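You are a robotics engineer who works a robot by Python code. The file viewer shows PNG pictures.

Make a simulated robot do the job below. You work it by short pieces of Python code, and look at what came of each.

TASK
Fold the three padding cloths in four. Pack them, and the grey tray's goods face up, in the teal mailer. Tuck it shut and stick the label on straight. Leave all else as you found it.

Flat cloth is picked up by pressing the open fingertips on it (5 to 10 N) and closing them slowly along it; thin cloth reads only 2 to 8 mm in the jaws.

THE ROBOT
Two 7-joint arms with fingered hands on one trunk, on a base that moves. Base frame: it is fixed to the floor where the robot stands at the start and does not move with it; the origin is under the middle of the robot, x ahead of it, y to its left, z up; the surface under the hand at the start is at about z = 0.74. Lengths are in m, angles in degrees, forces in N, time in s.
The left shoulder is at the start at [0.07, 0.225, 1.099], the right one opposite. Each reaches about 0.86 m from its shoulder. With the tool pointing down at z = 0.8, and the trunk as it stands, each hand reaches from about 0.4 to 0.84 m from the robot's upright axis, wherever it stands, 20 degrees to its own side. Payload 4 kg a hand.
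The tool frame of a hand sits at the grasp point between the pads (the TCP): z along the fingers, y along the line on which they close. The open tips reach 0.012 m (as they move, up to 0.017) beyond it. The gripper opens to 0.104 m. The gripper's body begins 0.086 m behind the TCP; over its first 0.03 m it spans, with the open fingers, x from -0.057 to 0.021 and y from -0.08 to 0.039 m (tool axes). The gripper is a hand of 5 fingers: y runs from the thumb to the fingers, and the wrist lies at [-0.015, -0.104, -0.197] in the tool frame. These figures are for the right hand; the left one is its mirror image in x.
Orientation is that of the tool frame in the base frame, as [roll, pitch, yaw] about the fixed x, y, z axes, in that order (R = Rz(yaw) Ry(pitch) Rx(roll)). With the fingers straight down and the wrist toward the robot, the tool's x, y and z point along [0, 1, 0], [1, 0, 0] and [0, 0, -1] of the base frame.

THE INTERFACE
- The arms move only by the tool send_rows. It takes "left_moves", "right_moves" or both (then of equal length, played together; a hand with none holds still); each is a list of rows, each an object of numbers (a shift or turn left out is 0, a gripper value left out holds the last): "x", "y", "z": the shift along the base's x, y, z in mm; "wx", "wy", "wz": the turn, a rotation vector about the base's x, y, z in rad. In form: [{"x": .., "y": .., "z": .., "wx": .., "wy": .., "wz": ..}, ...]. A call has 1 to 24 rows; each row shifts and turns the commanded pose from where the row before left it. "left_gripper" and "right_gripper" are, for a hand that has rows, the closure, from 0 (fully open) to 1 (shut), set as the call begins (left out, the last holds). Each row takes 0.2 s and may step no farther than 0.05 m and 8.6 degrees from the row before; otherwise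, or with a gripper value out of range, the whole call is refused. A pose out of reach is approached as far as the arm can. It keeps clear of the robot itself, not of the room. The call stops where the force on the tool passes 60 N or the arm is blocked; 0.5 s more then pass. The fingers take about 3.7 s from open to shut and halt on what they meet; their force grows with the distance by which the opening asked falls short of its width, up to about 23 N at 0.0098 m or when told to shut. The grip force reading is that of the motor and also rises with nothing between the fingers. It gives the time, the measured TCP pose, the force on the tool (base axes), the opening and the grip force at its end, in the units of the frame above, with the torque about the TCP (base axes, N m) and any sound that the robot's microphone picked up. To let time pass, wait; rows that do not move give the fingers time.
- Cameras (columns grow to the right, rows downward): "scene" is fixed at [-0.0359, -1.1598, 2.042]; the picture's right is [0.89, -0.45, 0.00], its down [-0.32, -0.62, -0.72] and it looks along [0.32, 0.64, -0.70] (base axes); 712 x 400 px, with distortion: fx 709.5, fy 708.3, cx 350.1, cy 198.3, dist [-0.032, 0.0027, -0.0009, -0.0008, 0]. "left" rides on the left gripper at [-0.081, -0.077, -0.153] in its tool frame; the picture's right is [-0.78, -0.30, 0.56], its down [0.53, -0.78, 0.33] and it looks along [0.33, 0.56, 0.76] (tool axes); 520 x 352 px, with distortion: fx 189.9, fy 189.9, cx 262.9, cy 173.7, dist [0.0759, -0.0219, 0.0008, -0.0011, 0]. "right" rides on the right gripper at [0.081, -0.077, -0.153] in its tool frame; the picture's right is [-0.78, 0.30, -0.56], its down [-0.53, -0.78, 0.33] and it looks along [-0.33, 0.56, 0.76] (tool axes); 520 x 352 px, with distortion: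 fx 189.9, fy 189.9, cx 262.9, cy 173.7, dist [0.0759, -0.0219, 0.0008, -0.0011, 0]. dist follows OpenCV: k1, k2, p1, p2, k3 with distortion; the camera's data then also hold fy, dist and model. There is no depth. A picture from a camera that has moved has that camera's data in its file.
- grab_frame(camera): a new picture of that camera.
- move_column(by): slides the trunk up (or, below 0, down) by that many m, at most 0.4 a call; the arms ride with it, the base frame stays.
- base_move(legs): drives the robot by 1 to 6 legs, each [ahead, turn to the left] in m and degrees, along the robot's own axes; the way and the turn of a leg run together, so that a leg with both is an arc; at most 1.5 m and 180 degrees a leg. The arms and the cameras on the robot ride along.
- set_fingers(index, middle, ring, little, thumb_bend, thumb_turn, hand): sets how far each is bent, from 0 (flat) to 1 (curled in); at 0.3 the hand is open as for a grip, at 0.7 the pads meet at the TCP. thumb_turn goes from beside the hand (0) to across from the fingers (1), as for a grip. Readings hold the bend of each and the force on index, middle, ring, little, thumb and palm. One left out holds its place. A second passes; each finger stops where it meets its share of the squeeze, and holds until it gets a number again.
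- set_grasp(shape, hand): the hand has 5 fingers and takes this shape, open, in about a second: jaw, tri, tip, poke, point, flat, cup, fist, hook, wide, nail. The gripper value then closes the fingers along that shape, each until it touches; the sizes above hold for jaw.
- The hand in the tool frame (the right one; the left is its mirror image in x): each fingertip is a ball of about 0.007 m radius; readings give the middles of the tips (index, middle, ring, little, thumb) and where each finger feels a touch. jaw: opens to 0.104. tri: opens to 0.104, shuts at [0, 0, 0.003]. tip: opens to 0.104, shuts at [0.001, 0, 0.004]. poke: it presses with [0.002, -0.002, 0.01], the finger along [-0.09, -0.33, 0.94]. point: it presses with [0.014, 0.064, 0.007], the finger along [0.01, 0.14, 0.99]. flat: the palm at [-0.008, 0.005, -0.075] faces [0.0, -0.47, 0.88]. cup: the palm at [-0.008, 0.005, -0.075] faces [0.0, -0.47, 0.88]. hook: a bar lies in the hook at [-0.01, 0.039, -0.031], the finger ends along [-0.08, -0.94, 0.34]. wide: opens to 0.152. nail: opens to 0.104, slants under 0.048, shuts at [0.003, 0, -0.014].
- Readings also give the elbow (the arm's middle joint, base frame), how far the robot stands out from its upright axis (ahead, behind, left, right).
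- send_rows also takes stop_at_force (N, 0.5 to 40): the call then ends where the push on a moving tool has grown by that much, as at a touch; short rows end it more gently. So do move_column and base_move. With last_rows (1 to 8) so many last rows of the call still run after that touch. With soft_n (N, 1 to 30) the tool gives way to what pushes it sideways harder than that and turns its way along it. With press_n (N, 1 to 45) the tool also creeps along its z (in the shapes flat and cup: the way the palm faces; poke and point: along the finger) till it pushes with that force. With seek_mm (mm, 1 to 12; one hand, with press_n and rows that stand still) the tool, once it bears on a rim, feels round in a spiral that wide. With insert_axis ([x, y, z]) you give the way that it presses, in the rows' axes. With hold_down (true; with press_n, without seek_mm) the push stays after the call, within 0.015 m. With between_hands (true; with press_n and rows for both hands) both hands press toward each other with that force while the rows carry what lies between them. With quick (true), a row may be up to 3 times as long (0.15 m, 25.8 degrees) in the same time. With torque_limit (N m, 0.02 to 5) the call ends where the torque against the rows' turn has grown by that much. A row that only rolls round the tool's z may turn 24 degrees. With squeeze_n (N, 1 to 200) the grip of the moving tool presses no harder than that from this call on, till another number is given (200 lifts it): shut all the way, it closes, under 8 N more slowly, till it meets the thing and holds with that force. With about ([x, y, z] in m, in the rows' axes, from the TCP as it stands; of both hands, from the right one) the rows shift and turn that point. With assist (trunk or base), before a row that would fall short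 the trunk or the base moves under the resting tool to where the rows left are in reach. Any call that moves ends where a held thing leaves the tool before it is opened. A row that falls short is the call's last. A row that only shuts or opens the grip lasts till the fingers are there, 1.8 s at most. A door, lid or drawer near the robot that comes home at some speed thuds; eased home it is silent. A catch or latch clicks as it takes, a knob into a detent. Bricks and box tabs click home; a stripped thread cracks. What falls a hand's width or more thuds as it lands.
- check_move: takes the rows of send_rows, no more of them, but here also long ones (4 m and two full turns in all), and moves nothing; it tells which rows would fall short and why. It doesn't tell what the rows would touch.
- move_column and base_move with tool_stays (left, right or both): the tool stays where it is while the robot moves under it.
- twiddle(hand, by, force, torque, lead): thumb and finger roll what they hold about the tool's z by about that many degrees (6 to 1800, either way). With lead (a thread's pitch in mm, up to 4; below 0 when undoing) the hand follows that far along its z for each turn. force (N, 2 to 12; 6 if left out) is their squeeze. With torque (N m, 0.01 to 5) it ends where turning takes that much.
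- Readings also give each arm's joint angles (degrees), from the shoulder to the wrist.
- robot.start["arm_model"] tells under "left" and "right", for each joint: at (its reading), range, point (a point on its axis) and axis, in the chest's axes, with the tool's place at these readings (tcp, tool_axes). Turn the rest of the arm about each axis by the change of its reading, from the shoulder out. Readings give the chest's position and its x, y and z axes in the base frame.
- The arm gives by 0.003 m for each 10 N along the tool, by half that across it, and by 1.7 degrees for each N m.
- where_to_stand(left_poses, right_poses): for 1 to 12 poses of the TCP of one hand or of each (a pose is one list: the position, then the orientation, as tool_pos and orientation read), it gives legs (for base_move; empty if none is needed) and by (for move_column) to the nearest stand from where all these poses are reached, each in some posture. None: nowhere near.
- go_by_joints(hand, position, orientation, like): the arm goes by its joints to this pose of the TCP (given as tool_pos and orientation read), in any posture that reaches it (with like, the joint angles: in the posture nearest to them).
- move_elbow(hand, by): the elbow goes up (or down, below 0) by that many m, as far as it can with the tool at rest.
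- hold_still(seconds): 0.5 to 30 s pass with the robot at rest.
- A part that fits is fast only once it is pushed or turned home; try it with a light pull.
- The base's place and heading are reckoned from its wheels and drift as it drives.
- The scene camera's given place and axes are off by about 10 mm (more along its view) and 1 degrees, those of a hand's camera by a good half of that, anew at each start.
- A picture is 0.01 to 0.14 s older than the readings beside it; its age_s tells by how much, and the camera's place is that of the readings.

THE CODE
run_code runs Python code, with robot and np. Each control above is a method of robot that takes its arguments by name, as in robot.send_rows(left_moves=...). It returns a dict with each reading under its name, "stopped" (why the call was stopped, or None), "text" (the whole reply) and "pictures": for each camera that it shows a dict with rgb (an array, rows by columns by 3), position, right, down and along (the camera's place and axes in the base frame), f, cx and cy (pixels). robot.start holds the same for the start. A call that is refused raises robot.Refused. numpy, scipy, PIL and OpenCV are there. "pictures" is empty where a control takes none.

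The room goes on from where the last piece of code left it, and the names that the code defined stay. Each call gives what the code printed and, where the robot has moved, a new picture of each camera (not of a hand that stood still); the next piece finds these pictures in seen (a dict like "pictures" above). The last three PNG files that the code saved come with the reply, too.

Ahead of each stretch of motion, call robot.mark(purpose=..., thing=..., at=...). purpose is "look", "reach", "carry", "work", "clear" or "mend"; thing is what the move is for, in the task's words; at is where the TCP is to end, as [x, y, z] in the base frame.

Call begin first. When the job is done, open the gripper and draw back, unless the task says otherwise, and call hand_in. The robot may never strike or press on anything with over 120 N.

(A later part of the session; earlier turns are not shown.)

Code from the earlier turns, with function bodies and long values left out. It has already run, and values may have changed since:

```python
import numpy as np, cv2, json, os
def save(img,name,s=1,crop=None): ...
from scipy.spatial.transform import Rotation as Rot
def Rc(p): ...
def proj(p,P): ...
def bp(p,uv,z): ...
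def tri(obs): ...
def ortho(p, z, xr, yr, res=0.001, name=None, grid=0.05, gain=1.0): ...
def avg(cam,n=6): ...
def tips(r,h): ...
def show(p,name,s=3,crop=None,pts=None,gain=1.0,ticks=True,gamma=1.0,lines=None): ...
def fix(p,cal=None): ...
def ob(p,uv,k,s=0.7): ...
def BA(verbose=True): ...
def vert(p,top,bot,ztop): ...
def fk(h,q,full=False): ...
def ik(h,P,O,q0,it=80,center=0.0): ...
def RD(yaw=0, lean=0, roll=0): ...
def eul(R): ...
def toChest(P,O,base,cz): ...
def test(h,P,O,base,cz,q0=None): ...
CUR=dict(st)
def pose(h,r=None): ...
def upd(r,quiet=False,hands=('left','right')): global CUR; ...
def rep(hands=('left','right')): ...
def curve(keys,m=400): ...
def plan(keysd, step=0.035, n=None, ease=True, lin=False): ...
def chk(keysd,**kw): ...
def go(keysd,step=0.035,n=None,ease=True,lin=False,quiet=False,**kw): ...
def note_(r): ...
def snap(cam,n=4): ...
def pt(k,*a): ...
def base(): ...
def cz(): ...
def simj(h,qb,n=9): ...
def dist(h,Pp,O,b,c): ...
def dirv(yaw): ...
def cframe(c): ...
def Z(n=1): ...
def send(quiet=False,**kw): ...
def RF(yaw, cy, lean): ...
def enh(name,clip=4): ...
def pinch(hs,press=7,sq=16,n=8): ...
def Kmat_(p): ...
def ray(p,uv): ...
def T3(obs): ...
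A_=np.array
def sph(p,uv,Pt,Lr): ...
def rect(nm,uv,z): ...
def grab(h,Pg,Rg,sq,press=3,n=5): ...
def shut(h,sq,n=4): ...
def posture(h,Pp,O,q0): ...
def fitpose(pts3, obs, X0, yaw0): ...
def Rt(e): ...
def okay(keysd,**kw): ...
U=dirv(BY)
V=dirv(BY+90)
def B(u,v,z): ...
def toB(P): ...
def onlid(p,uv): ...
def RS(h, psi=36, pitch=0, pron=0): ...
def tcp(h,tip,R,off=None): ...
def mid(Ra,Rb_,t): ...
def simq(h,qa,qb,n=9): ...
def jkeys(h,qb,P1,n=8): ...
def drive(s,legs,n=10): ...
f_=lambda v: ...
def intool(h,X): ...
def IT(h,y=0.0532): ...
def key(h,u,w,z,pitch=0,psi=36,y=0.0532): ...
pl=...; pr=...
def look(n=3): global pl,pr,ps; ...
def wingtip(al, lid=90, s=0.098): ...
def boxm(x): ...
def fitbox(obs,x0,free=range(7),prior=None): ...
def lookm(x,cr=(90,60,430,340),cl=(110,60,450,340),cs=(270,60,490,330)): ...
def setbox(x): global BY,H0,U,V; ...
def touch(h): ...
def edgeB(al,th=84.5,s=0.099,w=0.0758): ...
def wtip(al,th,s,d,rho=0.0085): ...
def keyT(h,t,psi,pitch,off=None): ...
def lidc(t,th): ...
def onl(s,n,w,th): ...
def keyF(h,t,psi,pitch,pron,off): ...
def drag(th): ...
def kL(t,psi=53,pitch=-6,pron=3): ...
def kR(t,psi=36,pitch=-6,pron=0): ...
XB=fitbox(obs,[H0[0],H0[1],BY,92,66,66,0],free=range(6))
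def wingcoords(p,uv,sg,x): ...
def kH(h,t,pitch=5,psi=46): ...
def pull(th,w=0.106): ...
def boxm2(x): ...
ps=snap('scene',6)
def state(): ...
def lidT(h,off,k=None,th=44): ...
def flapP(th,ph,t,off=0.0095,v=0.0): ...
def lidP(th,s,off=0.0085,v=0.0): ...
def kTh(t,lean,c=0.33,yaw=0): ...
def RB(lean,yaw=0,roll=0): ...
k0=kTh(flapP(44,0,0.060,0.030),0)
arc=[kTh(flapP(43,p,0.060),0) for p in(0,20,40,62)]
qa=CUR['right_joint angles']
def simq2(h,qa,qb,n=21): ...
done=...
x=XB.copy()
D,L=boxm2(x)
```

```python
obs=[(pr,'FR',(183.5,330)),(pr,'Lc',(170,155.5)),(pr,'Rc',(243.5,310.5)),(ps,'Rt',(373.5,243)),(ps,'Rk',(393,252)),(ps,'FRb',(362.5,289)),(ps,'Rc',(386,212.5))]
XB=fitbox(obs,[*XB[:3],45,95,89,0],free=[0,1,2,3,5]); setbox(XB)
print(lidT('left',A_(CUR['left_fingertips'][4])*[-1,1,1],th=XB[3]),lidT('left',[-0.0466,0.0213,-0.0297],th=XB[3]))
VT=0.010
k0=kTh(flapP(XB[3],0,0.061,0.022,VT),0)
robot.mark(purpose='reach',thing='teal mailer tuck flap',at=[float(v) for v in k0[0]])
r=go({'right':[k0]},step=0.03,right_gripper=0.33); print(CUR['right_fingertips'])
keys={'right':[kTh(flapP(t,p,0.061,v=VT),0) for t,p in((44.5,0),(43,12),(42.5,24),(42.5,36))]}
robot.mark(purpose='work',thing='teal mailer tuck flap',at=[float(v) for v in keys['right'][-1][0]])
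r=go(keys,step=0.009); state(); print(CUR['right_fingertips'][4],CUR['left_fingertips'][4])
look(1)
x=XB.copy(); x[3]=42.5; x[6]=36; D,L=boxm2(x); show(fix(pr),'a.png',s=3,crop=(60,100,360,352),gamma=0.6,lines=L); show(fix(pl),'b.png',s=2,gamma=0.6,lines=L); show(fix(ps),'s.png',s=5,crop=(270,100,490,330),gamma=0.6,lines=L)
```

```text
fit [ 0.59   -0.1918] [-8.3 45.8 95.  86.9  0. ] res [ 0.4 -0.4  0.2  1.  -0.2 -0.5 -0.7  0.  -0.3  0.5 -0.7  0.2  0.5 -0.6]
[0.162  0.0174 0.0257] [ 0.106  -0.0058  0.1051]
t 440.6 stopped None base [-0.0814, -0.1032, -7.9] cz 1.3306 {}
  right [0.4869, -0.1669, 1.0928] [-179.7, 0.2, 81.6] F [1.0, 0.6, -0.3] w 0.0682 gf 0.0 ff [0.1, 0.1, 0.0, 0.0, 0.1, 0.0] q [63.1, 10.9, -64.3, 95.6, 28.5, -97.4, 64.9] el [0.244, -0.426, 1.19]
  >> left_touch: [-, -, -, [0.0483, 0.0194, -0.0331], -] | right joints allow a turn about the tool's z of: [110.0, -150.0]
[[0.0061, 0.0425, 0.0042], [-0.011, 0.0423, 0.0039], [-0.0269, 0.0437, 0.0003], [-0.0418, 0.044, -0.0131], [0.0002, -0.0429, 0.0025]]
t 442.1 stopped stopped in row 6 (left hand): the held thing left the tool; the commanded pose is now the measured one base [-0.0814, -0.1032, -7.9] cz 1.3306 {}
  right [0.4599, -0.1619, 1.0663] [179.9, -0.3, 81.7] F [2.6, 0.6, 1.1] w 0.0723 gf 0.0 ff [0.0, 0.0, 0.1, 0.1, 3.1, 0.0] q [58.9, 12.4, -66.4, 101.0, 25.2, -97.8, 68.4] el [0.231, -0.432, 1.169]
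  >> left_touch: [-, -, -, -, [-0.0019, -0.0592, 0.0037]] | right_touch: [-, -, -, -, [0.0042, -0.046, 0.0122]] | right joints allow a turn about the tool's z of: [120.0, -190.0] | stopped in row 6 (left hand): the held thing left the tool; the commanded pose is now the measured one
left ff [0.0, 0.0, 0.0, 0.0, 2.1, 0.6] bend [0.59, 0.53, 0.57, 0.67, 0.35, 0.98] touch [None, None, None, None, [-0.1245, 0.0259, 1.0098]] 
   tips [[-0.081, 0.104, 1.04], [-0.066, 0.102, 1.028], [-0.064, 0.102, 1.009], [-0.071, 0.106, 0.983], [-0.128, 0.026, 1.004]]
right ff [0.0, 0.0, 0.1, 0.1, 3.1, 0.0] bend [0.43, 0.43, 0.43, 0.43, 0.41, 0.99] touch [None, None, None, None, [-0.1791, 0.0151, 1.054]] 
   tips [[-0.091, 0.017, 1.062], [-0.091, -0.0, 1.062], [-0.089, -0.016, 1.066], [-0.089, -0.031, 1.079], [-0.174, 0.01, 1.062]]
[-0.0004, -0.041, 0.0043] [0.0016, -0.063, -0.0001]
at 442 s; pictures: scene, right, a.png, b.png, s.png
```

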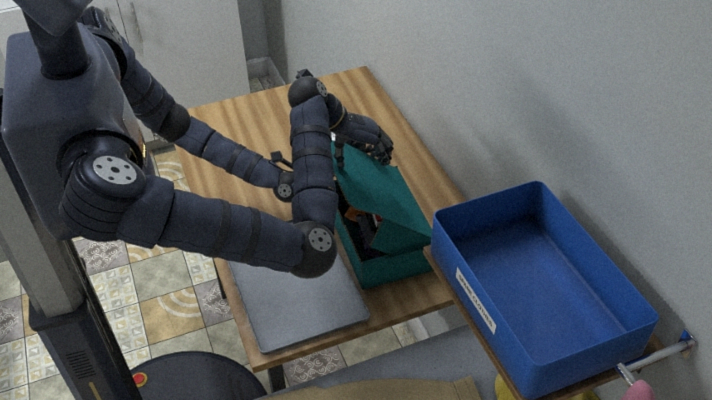

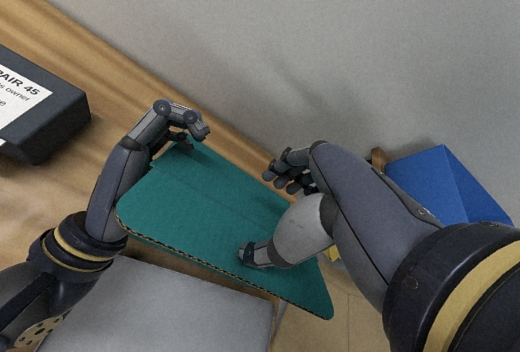

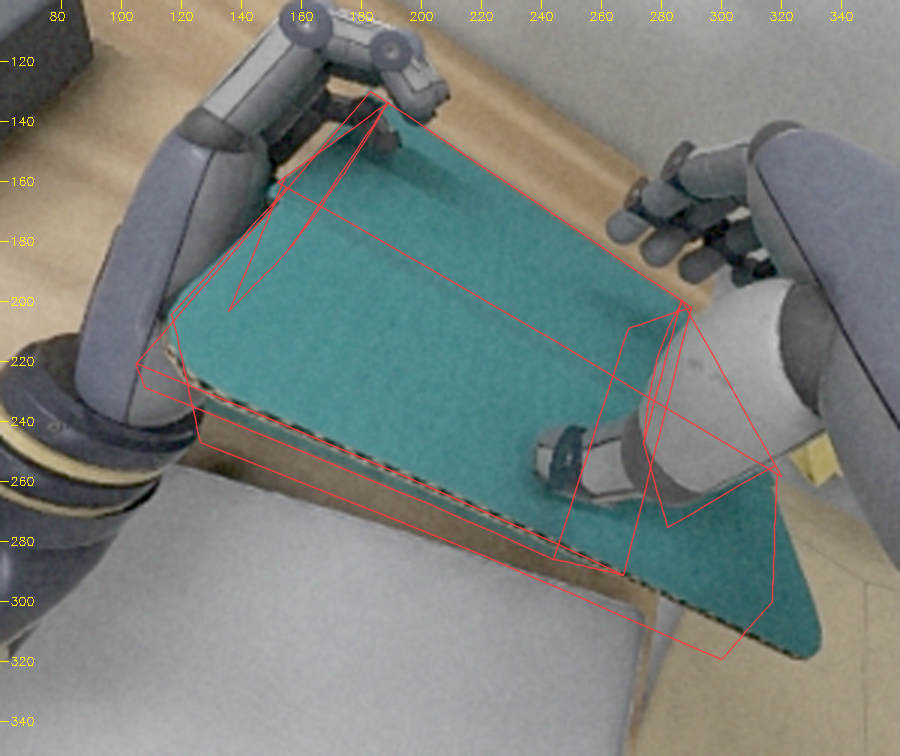

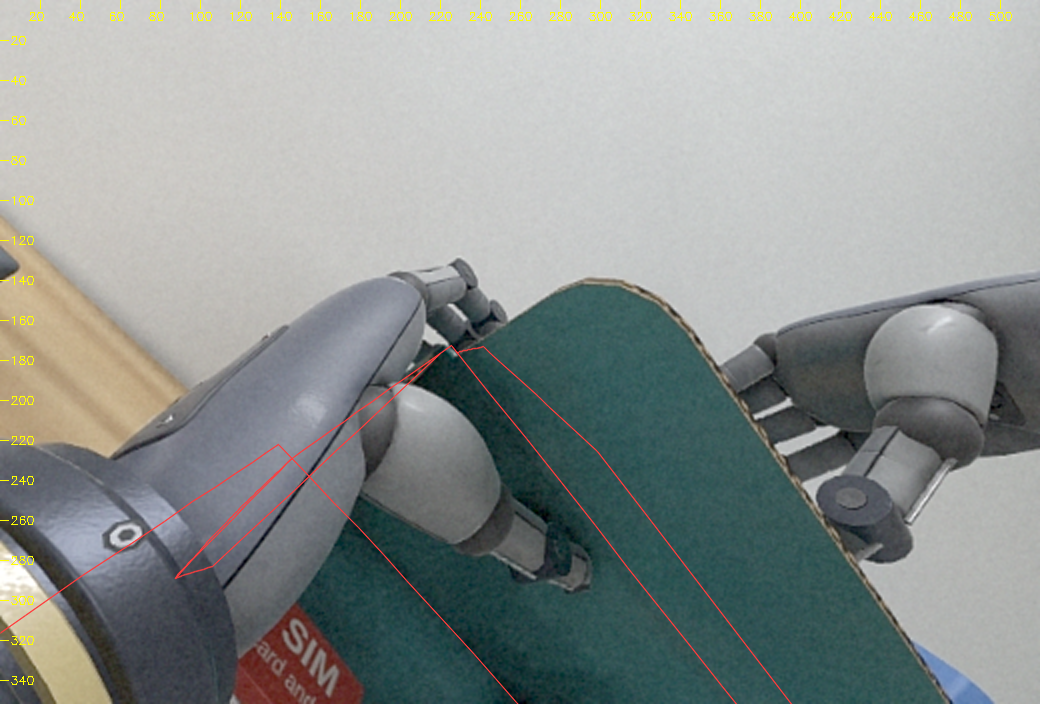

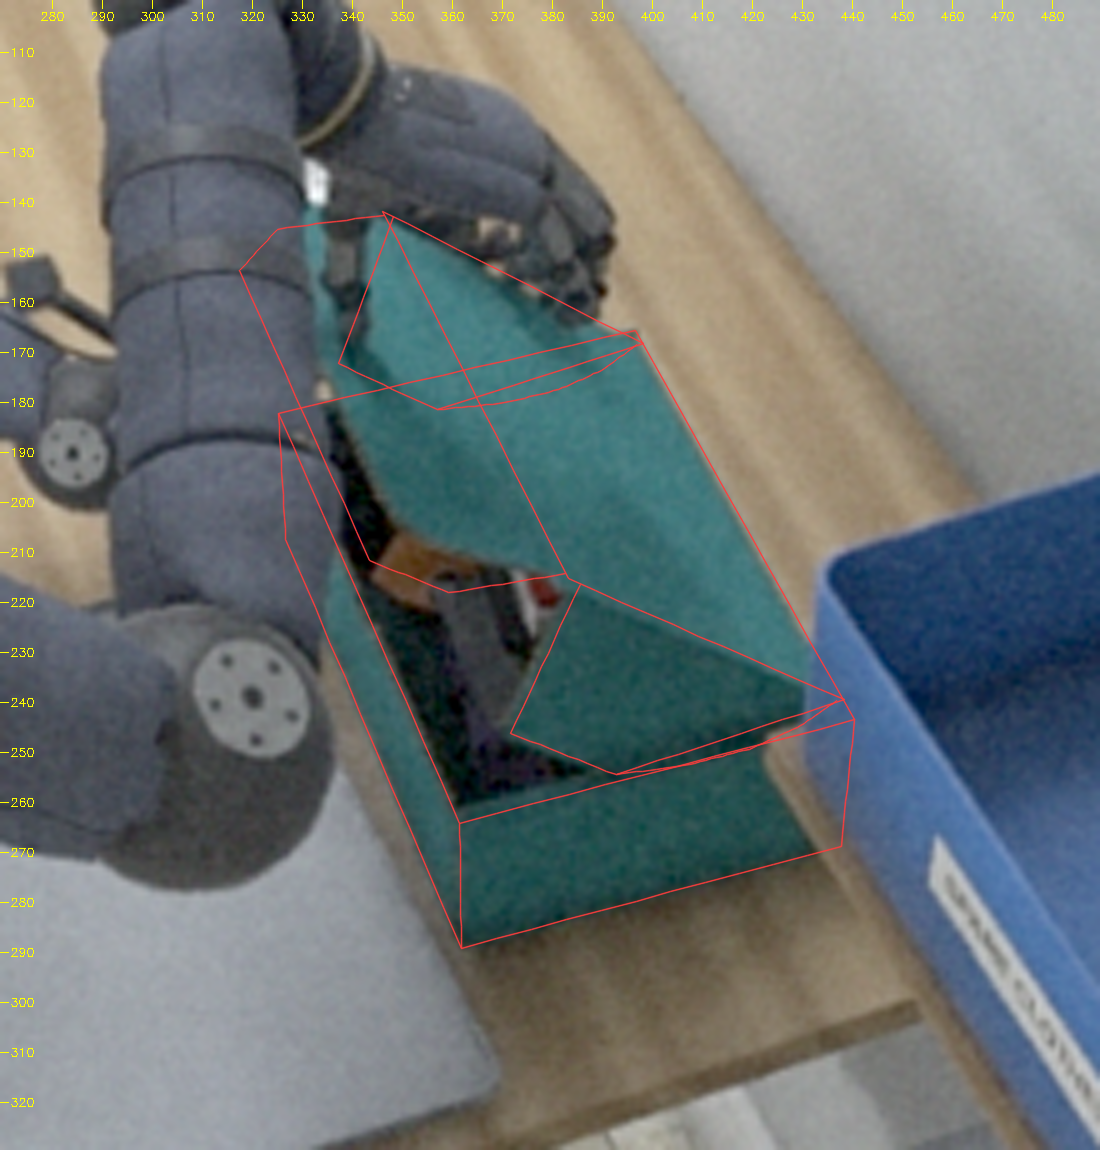

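```python
def kTh(t,lean,c=0.33,yaw=0,off=None):
    R=RB(lean,yaw); return (B(*t)-R@(A_([0,-0.06+0.052*c+0.001,0.004]) if off is None else A_(off)),R)
print(flapP(41.5,12,0.061,0.0115,VT))
keys={'right':[kTh(flapP(t,p,0.060,0.0105,VT),0) for t,p in((41.3,24),(41,36),(41,48),(41,59))]}
r=go(keys,step=0.009); state(); print(CUR['right_fingertips'][4],CUR['left_fingertips'][4])
look(1)
x=XB.copy(); x[3]=41; x[6]=59; D,L=boxm2(x); show(fix(pr),'a.png',s=3,crop=(60,100,360,352),gamma=0.6,lines=L); show(fix(pl),'b.png',s=2,gamma=0.6,lines=L); show(fix(ps),'s.png',s=5,crop=(270,100,490,330),gamma=0.6,lines=L)
```

```text
[-0.17774712  0.01        1.06034282]
t 444.2 stopped None base [-0.0814, -0.1032, -7.9] cz 1.3306 {}
  right [0.4432, -0.1598, 1.0169] [-179.5, 0.0, 81.7] F [1.0, -0.6, 3.5] w 0.0714 gf 0.1 ff [0.1, 0.0, 0.1, 0.0, 4.3, 0.0] q [53.7, 13.4, -69.5, 101.4, 20.9, -94.6, 70.4] el [0.213, -0.435, 1.144]
  >> left_touch: [-, -, -, -, [-0.0023, -0.0585, 0.0043]] | right_touch: [-, -, -, -, [0.0019, -0.0504, 0.0103]] | right joints allow a turn about the tool's z of: [110.0, -220.0]
left ff [0.0, 0.1, 0.1, 0.0, 5.2, 0.9] bend [0.59, 0.53, 0.57, 0.67, 0.38, 0.98] touch [None, None, None, None, [-0.1255, 0.0258, 1.0081]] 
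   tips [[-0.082, 0.104, 1.038], [-0.067, 0.102, 1.027], [-0.066, 0.102, 1.007], [-0.072, 0.106, 0.981], [-0.13, 0.026, 1.003]]
right ff [0.1, 0.0, 0.1, 0.0, 4.3, 0.0] bend [0.43, 0.43, 0.43, 0.43, 0.42, 0.99] touch [None, None, None, None, [-0.2004, 0.0124, 1.007]] 
   tips [[-0.108, 0.017, 1.012], [-0.108, -0.0, 1.013], [-0.106, -0.016, 1.016], [-0.106, -0.031, 1.03], [-0.196, 0.01, 1.014]]
[-0.0004, -0.0464, 0.0033] [0.0, -0.0625, -0.0003]
at 444 s; pictures: scene, right, a.png, b.png, s.png
```

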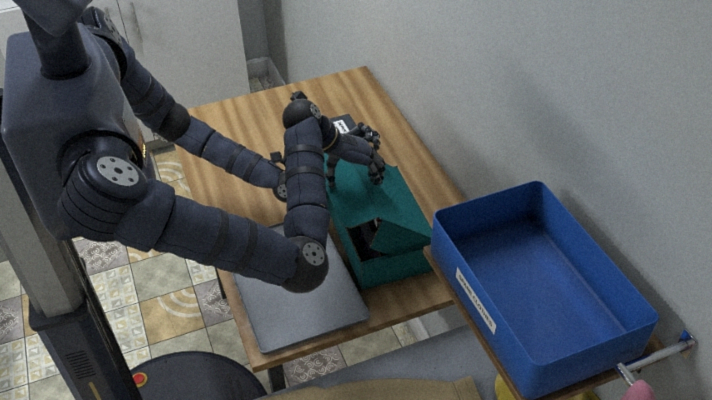

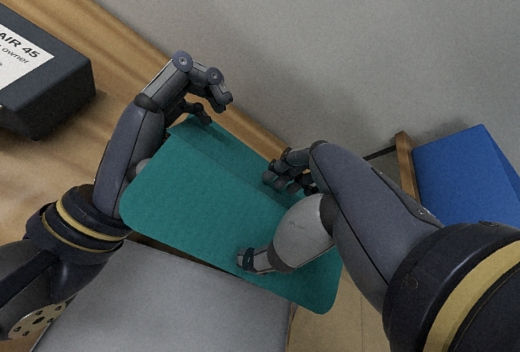

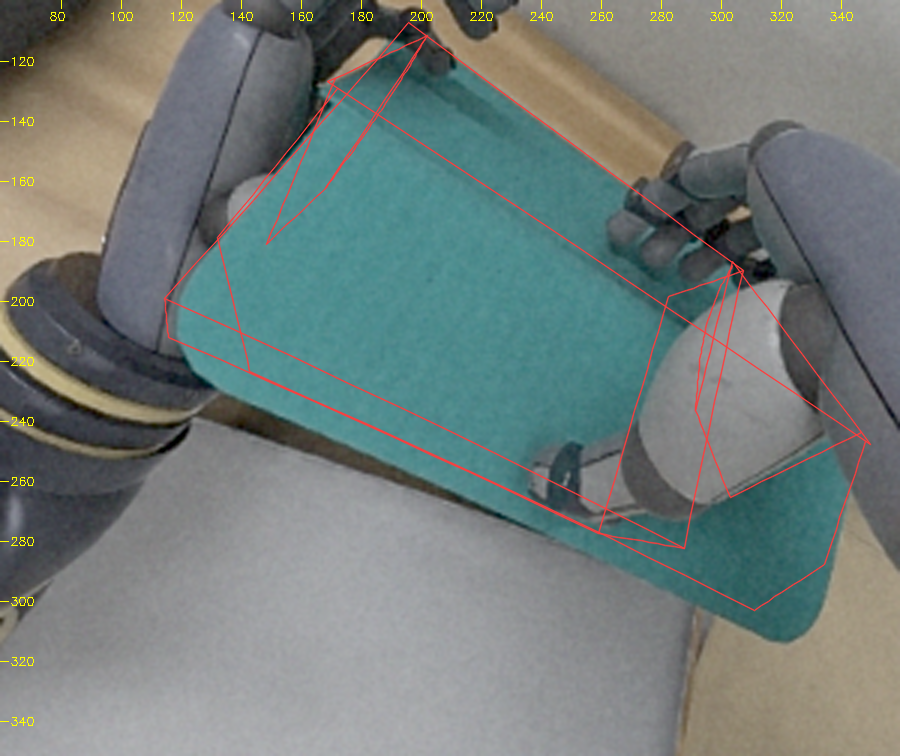

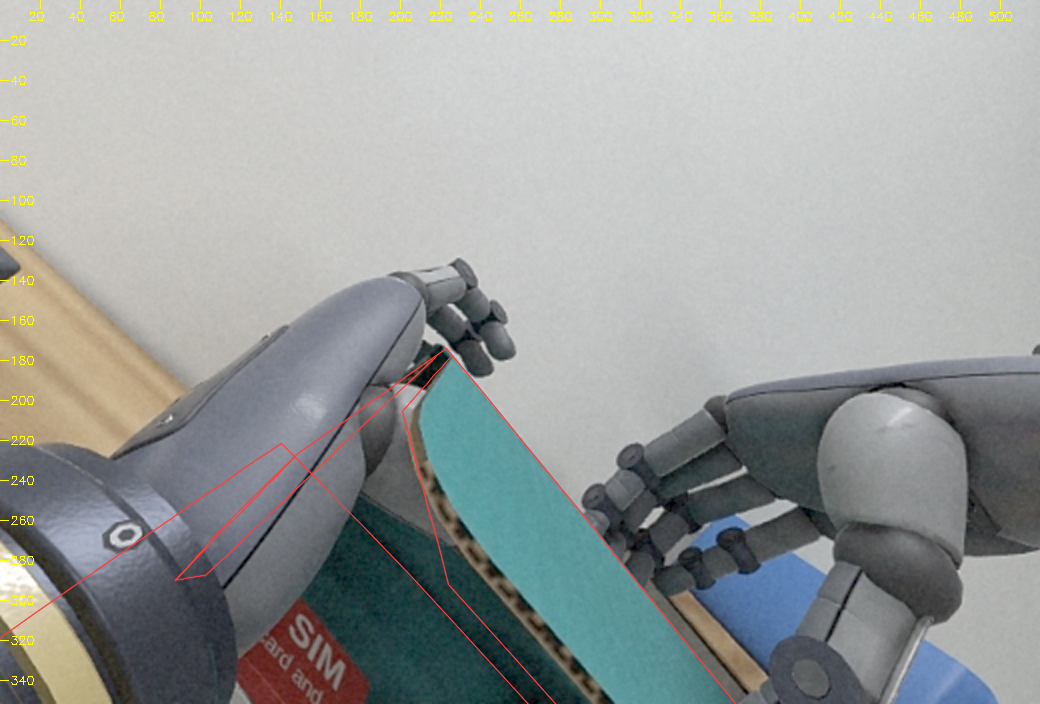

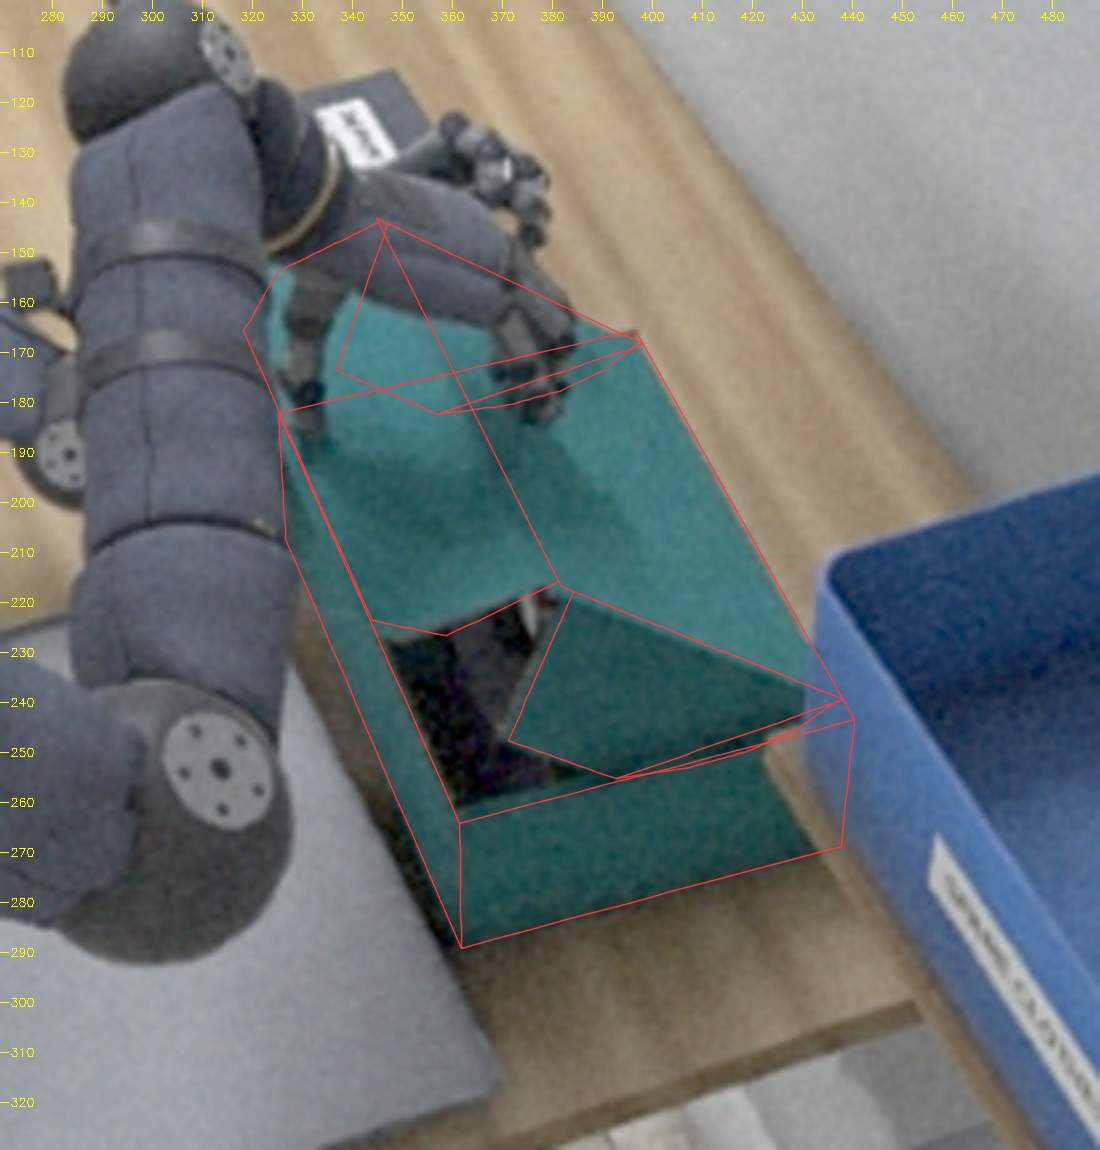

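```python
OT=A_([0,-0.0455,0.0035]); OF=A_([-0.003,0.0425,0.004]); GAP=OF[1]-OT[1]
def kP(th,ph,t,hover=0.002,v=VT):
    T=flapP(th,ph,t,0.009,v); s_,n_=lidc(T,th); dn=n_+0.0085+hover; ds=np.sqrt(GAP**2-dn**2)
    lean=np.degrees(np.arctan2(dn,ds))-th
    return kTh(T,lean,off=OT),round(lean,1),round(s_-ds,3)
for a in((40.5,55,0.064),(41,61,0.061),(41.5,67,0.059),(40,85,0.058),(35,101,0.057),(31,112,0.057),(23,112,0.057)): print(a,kP(*a)[1:],flapP(*a,0.009).round(4))
keys={'right':[kP(41,61,0.061)[0],kP(41.5,67,0.059)[0]]}
r=go(keys,n=5); state(); print(CUR['right_fingertips'][4],CUR['left_fingertips'][4])
look(1)
x=XB.copy(); x[3]=41.5; x[6]=67; D,L=boxm2(x); show(fix(pr),'a.png',s=3,crop=(60,70,360,352),gamma=0.6,lines=L); show(fix(pl),'b.png',s=2,gamma=0.6,lines=L); show(fix(ps),'s.png',s=5,crop=(270,100,490,330),gamma=0.6,lines=L)
```

```text
(40.5, 55, 0.064) (np.float64(0.5), np.float64(0.152)) [-0.1965  0.      1.0107]
(41, 61, 0.061) (np.float64(1.5), np.float64(0.147)) [-0.1917  0.      1.0067]
(41.5, 67, 0.059) (np.float64(2.6), np.float64(0.142)) [-0.1874  0.      1.003 ]
(40, 85, 0.058) (np.float64(10.1), np.float64(0.132)) [-0.1807  0.      0.9822]
(35, 101, 0.057) (np.float64(15.8), np.float64(0.116)) [-0.1739  0.      0.9564]
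(31, 112, 0.057) (np.float64(18.3), np.float64(0.104)) [-0.167   0.      0.9397]
(23, 112, 0.057) (np.float64(26.3), np.float64(0.104)) [-0.1702  0.      0.9162]
t 445.7 stopped None base [-0.0814, -0.1032, -7.9] cz 1.3306 {}
  right [0.4497, -0.1608, 1.0095] [177.6, -0.2, 82.0] F [-2.7, -0.5, 7.2] w 0.0701 gf 0.0 ff [0.0, 0.3, 0.0, 0.0, 8.7, 0.0] q [52.9, 14.0, -70.8, 101.4, 17.4, -92.1, 71.1] el [0.209, -0.437, 1.14]
  >> left_touch: [-, -, -, -, [-0.0201, -0.0299, -0.0783]] | right_touch: [-, -, -, -, [0.0002, -0.046, 0.0088]] | right joints allow a turn about the tool's z of: [40.0, -220.0]
left ff [0.0, 0.1, 0.1, 0.0, 10.1, 0.8] bend [0.59, 0.53, 0.57, 0.67, 0.38, 0.98] touch [None, None, None, None, [-0.1643, 0.1061, 1.0065]] 
   tips [[-0.081, 0.105, 1.039], [-0.066, 0.102, 1.028], [-0.064, 0.102, 1.008], [-0.07, 0.106, 0.982], [-0.126, 0.028, 1.006]]
right ff [0.0, 0.3, 0.0, 0.0, 8.7, 0.0] bend [0.43, 0.43, 0.43, 0.43, 0.43, 0.99] touch [None, None, None, None, [-0.1889, 0.0104, 0.9988]] 
   tips [[-0.101, 0.017, 1.007], [-0.101, -0.0, 1.007], [-0.1, -0.016, 1.011], [-0.1, -0.031, 1.024], [-0.188, 0.009, 1.004]]
[-0.0008, -0.0448, 0.0033] [-0.0006, -0.0591, 0.0011]
at 446 s; pictures: scene, right, left, a.png, b.png, s.png
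```

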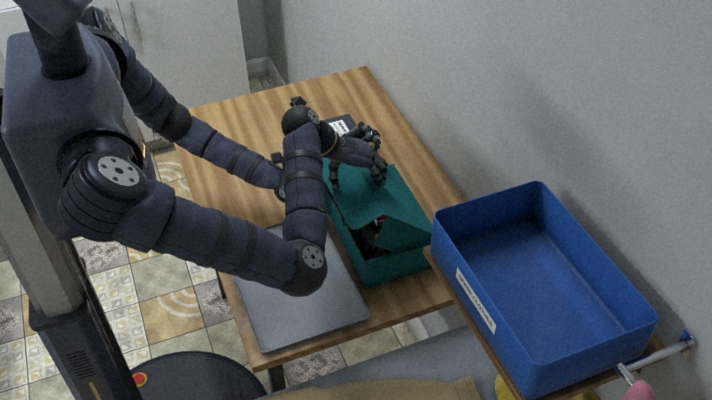

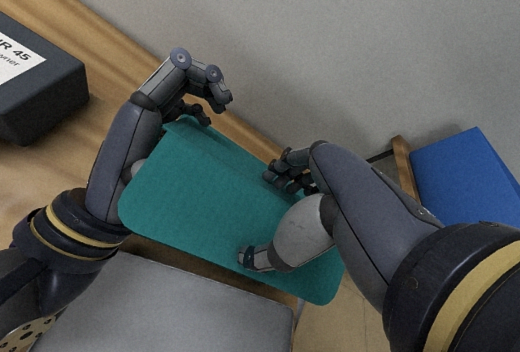

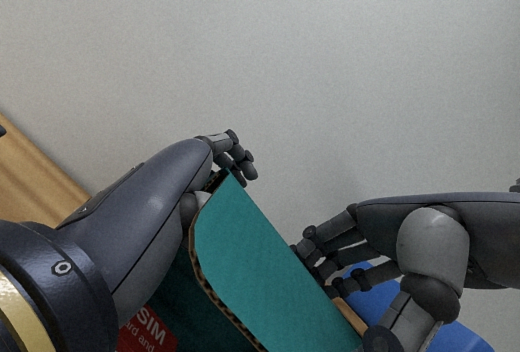

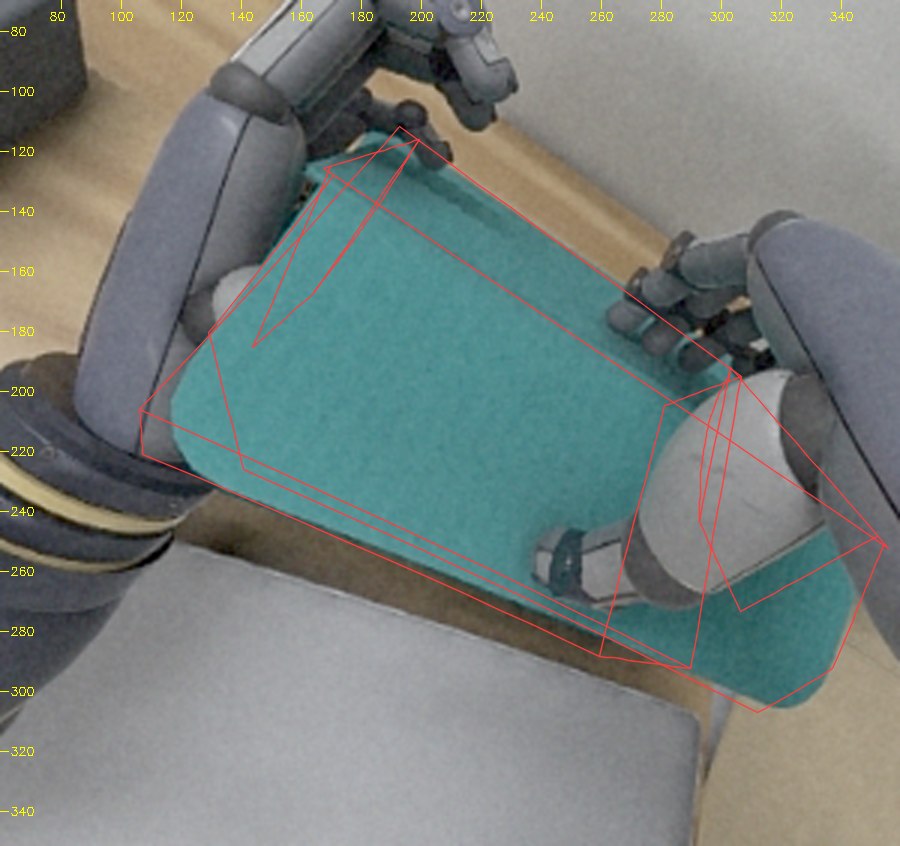

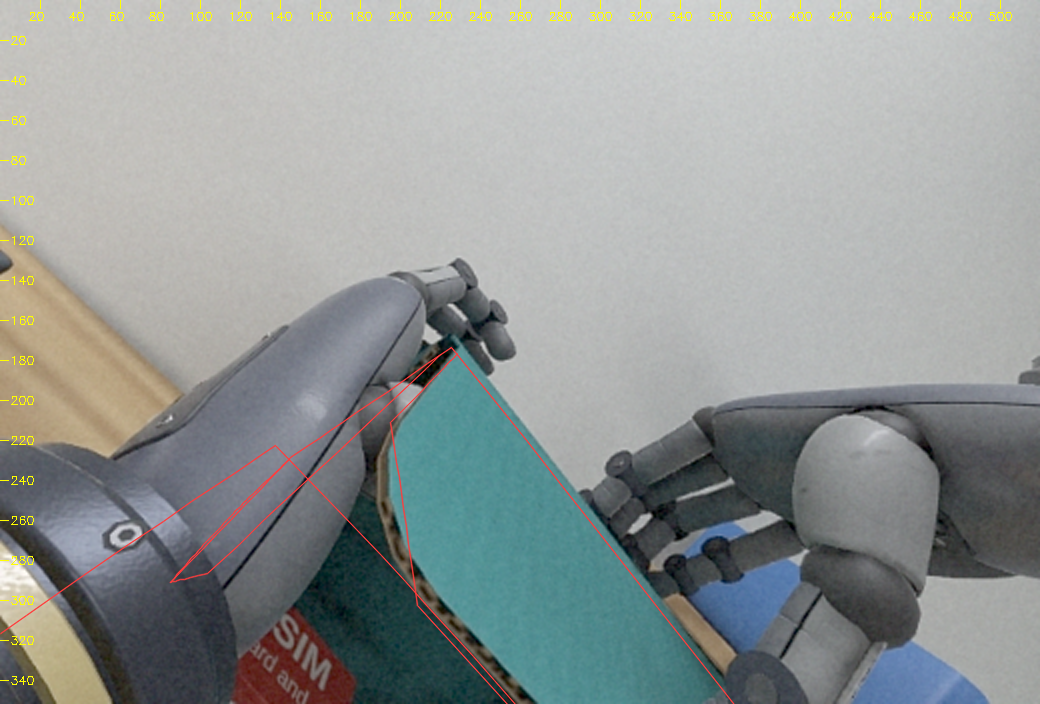

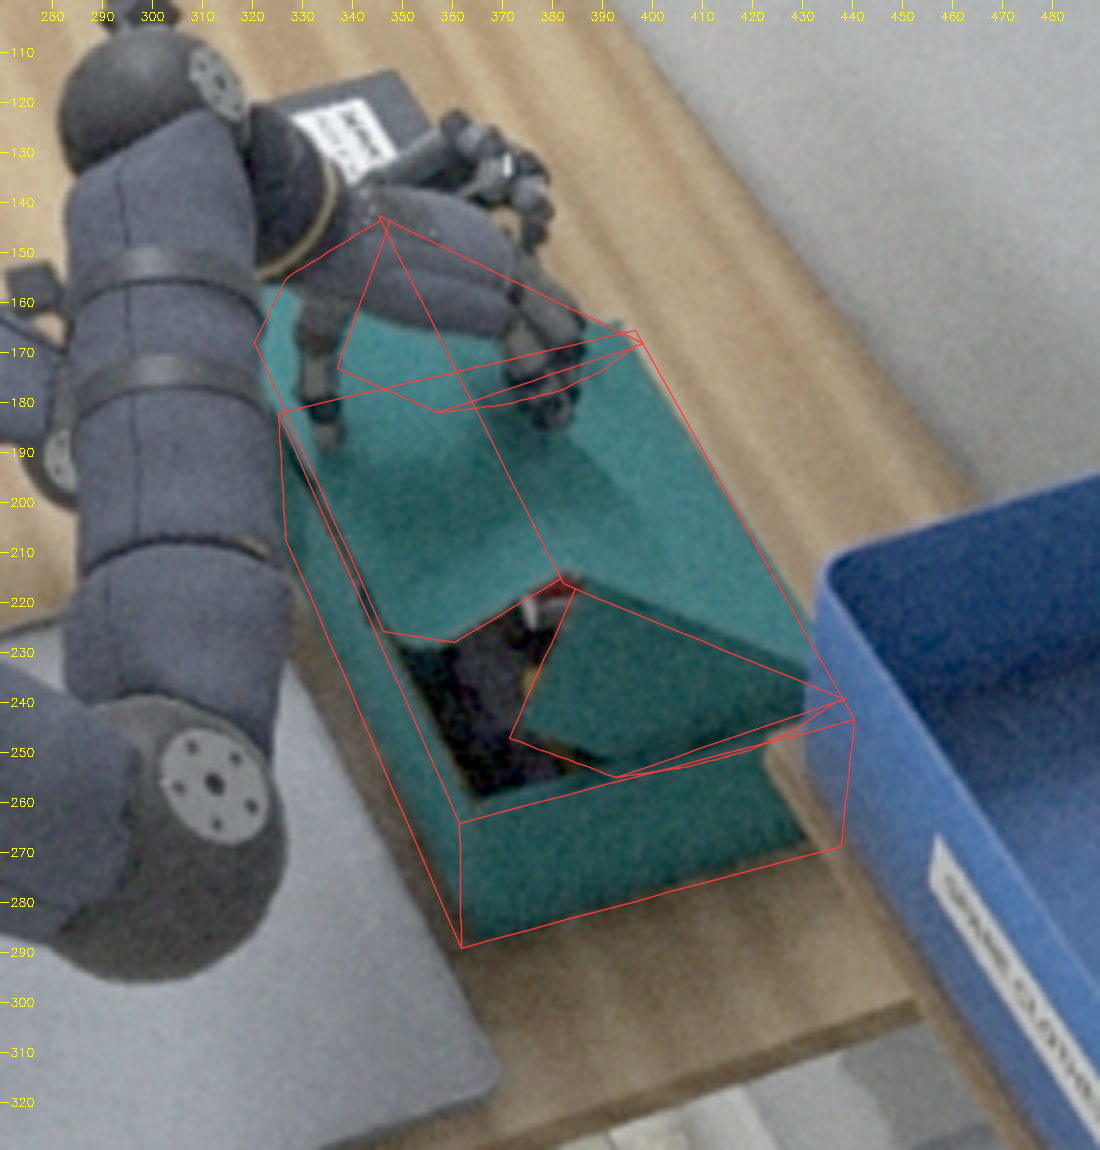

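```python
P,R=pose('left'); oT=A_(CUR['left_fingertips'][4]); T0=P+R@oT
def kLo(du,dw,dz,pitch):
    R2=Rot.from_rotvec(V*np.radians(pitch+28)).as_matrix()@R
    return (T0+du*U+dw*V+A_([0,0,dz])-R2@oT,R2)
LK=[kLo(0.001,0.002,-0.006,-28),kLo(-0.003,0.032,-0.008,-28),kLo(-0.021,0.075,-0.016,-22),kLo(-0.036,0.118,-0.017,-12),kLo(-0.045,0.135,0.005,-4)]
okay({'left':LK},step=0.016)
robot.mark(purpose='clear',thing='teal mailer tuck flap',at=[float(v) for v in LK[-1][0]])
r=go({'left':LK[:1]},n=2,quiet=True); print(r['stopped']); state()
if CUR['left_finger forces'][4]<4:
    r=go({'left':LK[1:]},step=0.02); state()
look(1)
x=XB.copy(); x[3]=41.5; x[6]=67; D,L=boxm2(x); show(fix(pr),'a.png',s=3,crop=(60,70,360,352),gamma=0.6,lines=L); show(fix(pl),'b.png',s=2,gamma=0.6,lines=L); show(fix(ps),'s.png',s=5,crop=(270,100,490,330),gamma=0.6,lines=L)
```

```text
13 rows: every row is in reach

stopped in row 2 (left hand): the held thing left the tool; the commanded pose is now the measured one
left ff [0.1, 0.0, 0.1, 0.0, 2.3, 0.4] bend [0.59, 0.53, 0.57, 0.67, 0.36, 0.97] touch [None, None, None, None, [-0.1199, 0.03, 1.0085]] 
   tips [[-0.081, 0.105, 1.035], [-0.066, 0.103, 1.024], [-0.064, 0.103, 1.004], [-0.07, 0.106, 0.978], [-0.123, 0.029, 1.004]]
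right ff [0.6, 1.2, 0.0, 0.0, 4.0, 0.0] bend [0.43, 0.43, 0.43, 0.43, 0.43, 0.99] touch [[-0.1067, 0.0169, 1.0028], [-0.1052, -0.0009, 1.0036], None, None, [-0.1843, 0.0105, 0.9983]] 
   tips [[-0.102, 0.017, 1.007], [-0.102, -0.001, 1.007], [-0.101, -0.016, 1.011], [-0.101, -0.031, 1.025], [-0.187, 0.011, 1.005]]
t 448.8 stopped stopped in row 3 (left hand): the held thing left the tool; the commanded pose is now the measured one base [-0.0814, -0.1032, -7.9] cz 1.3306 {}
  left [0.5134, -0.0849, 1.0184] [46.0, 61.2, -8.6] F [-4.6, -0.3, 2.4] w 0.0736 gf 0.7 ff [0.0, 0.0, 0.0, 0.3, 1.8, 0.1] q [17.8, 22.7, -52.1, 70.7, 58.5, 57.3, 55.5] el [0.145, 0.203, 1.039]
  >> left_touch: [-, -, -, -, [-0.005, -0.048, 0.0072]] | right_touch: [[0.0059, 0.0365, 0.0076], [-0.0124, 0.0385, 0.0088], -, -, [0.0012, -0.0421, 0.0086]] | left joints allow a turn about the tool's z of: [70.0, -230.0] | stopped in row 3 (left hand): the held thing left the tool; the commanded pose is now the measured one
left ff [0.0, 0.0, 0.0, 0.3, 1.8, 0.1] bend [0.59, 0.53, 0.57, 0.67, 0.35, 0.97] touch [None, None, None, None, [-0.1198, 0.0564, 1.0086]] 
   tips [[-0.084, 0.13, 1.031], [-0.069, 0.127, 1.02], [-0.067, 0.127, 1.0], [-0.073, 0.131, 0.974], [-0.124, 0.056, 1.003]]
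right ff [0.5, 1.4, 0.0, 0.0, 2.9, 0.0] bend [0.43, 0.43, 0.43, 0.43, 0.44, 0.99] touch [[-0.1088, 0.0168, 1.0045], [-0.1066, -0.0015, 1.0034], None, None, [-0.1873, 0.0111, 1.0001]] 
   tips [[-0.103, 0.017, 1.008], [-0.104, -0.0, 1.009], [-0.102, -0.016, 1.012], [-0.102, -0.031, 1.025], [-0.187, 0.01, 1.006]]
at 449 s; pictures: scene, left, a.png, b.png, s.png
```

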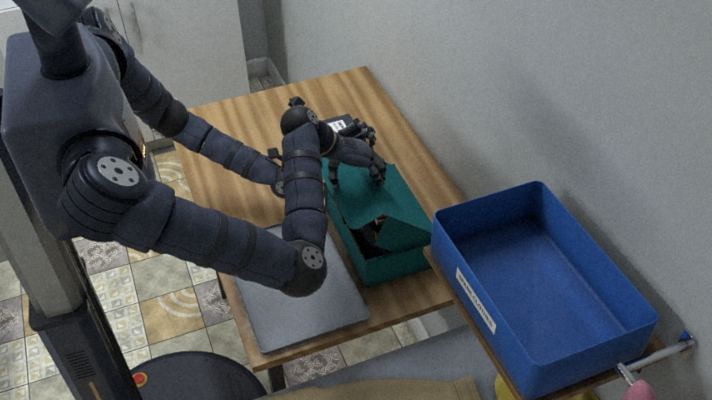

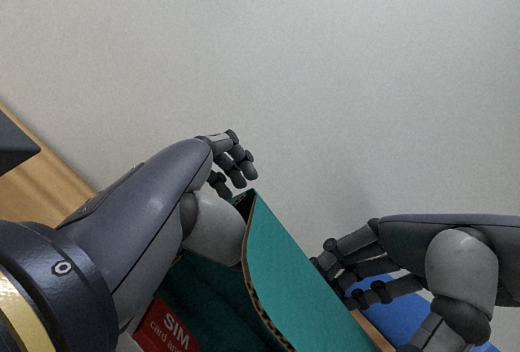

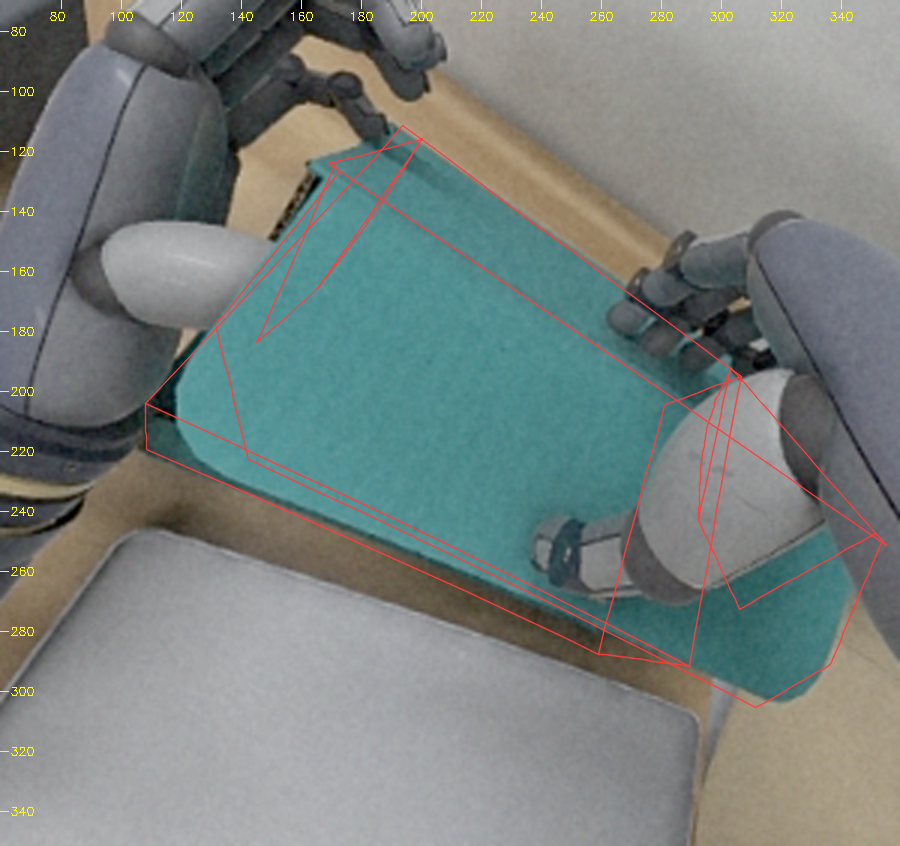

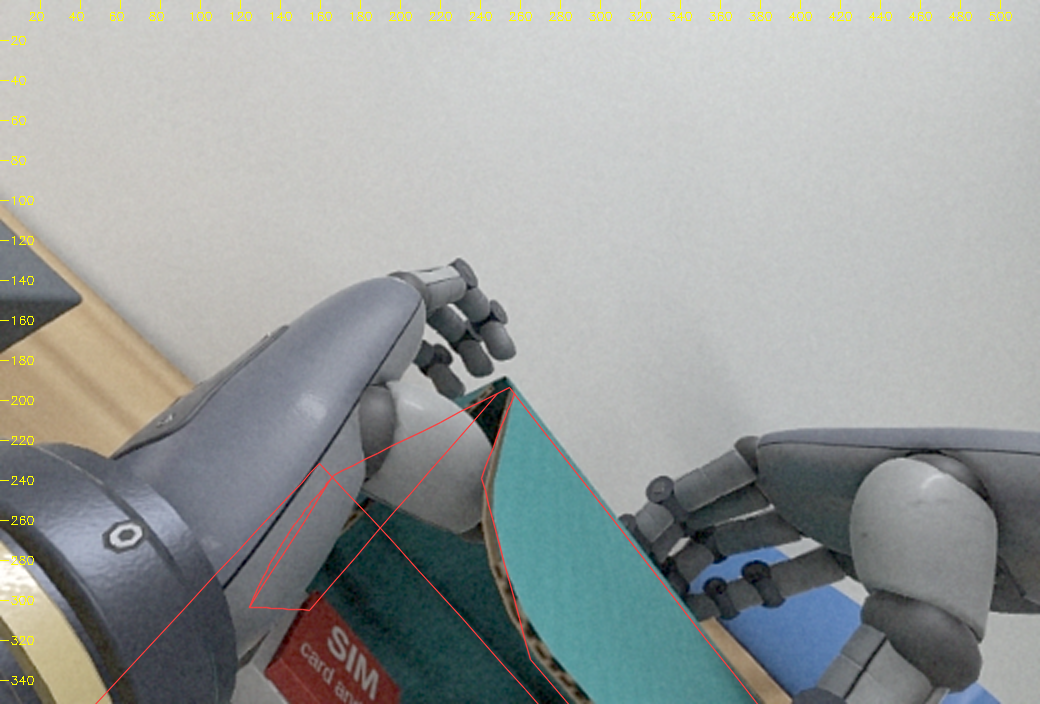

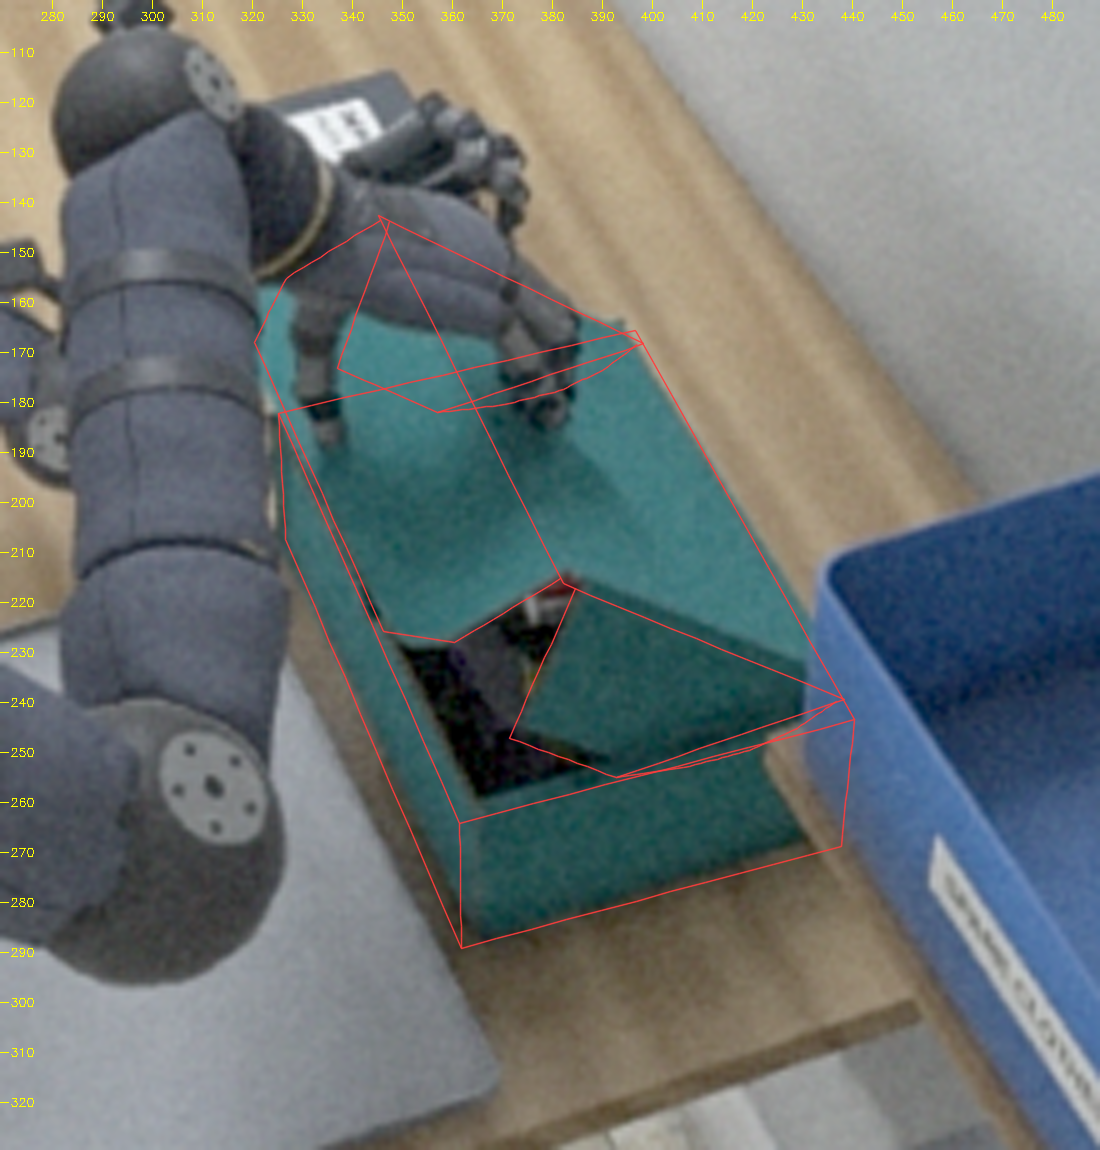

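```python
r=robot.set_fingers(thumb_bend=0.12,hand='left'); upd(r,True); state()
print(CUR['left_fingertips'][4],lidT('left',A_(CUR['left_fingertips'][4])*[-1,1,1],th=42))
look(2)
show(fix(pr),'a.png',s=3,crop=(60,70,360,352),gamma=0.6); show(fix(pl),'b.png',s=3,crop=(150,130,450,352),gamma=0.5); show(fix(ps),'s.png',s=6,crop=(300,130,460,310),gamma=0.6)
```

```text
left ff [0.1, 0.1, 0.1, 0.0, 0.0, 0.0] bend [0.59, 0.53, 0.57, 0.67, 0.01, 0.96] touch [None, None, None, None, None] 
   tips [[-0.084, 0.13, 1.031], [-0.068, 0.127, 1.02], [-0.067, 0.127, 1.0], [-0.073, 0.131, 0.974], [-0.143, 0.048, 0.994]]
right ff [0.0, 0.0, 0.0, 0.0, 2.9, 0.1] bend [0.43, 0.43, 0.43, 0.43, 0.42, 0.99] touch [None, None, None, None, [-0.1858, 0.0095, 0.9995]] 
   tips [[-0.103, 0.017, 1.008], [-0.104, -0.0, 1.008], [-0.102, -0.016, 1.012], [-0.102, -0.031, 1.025], [-0.188, 0.01, 1.005]]
[-0.0028, -0.0743, -0.0055] [0.1653 0.0297 0.0475]
at 450 s; pictures: scene, right, left, a.png, b.png, s.png
```

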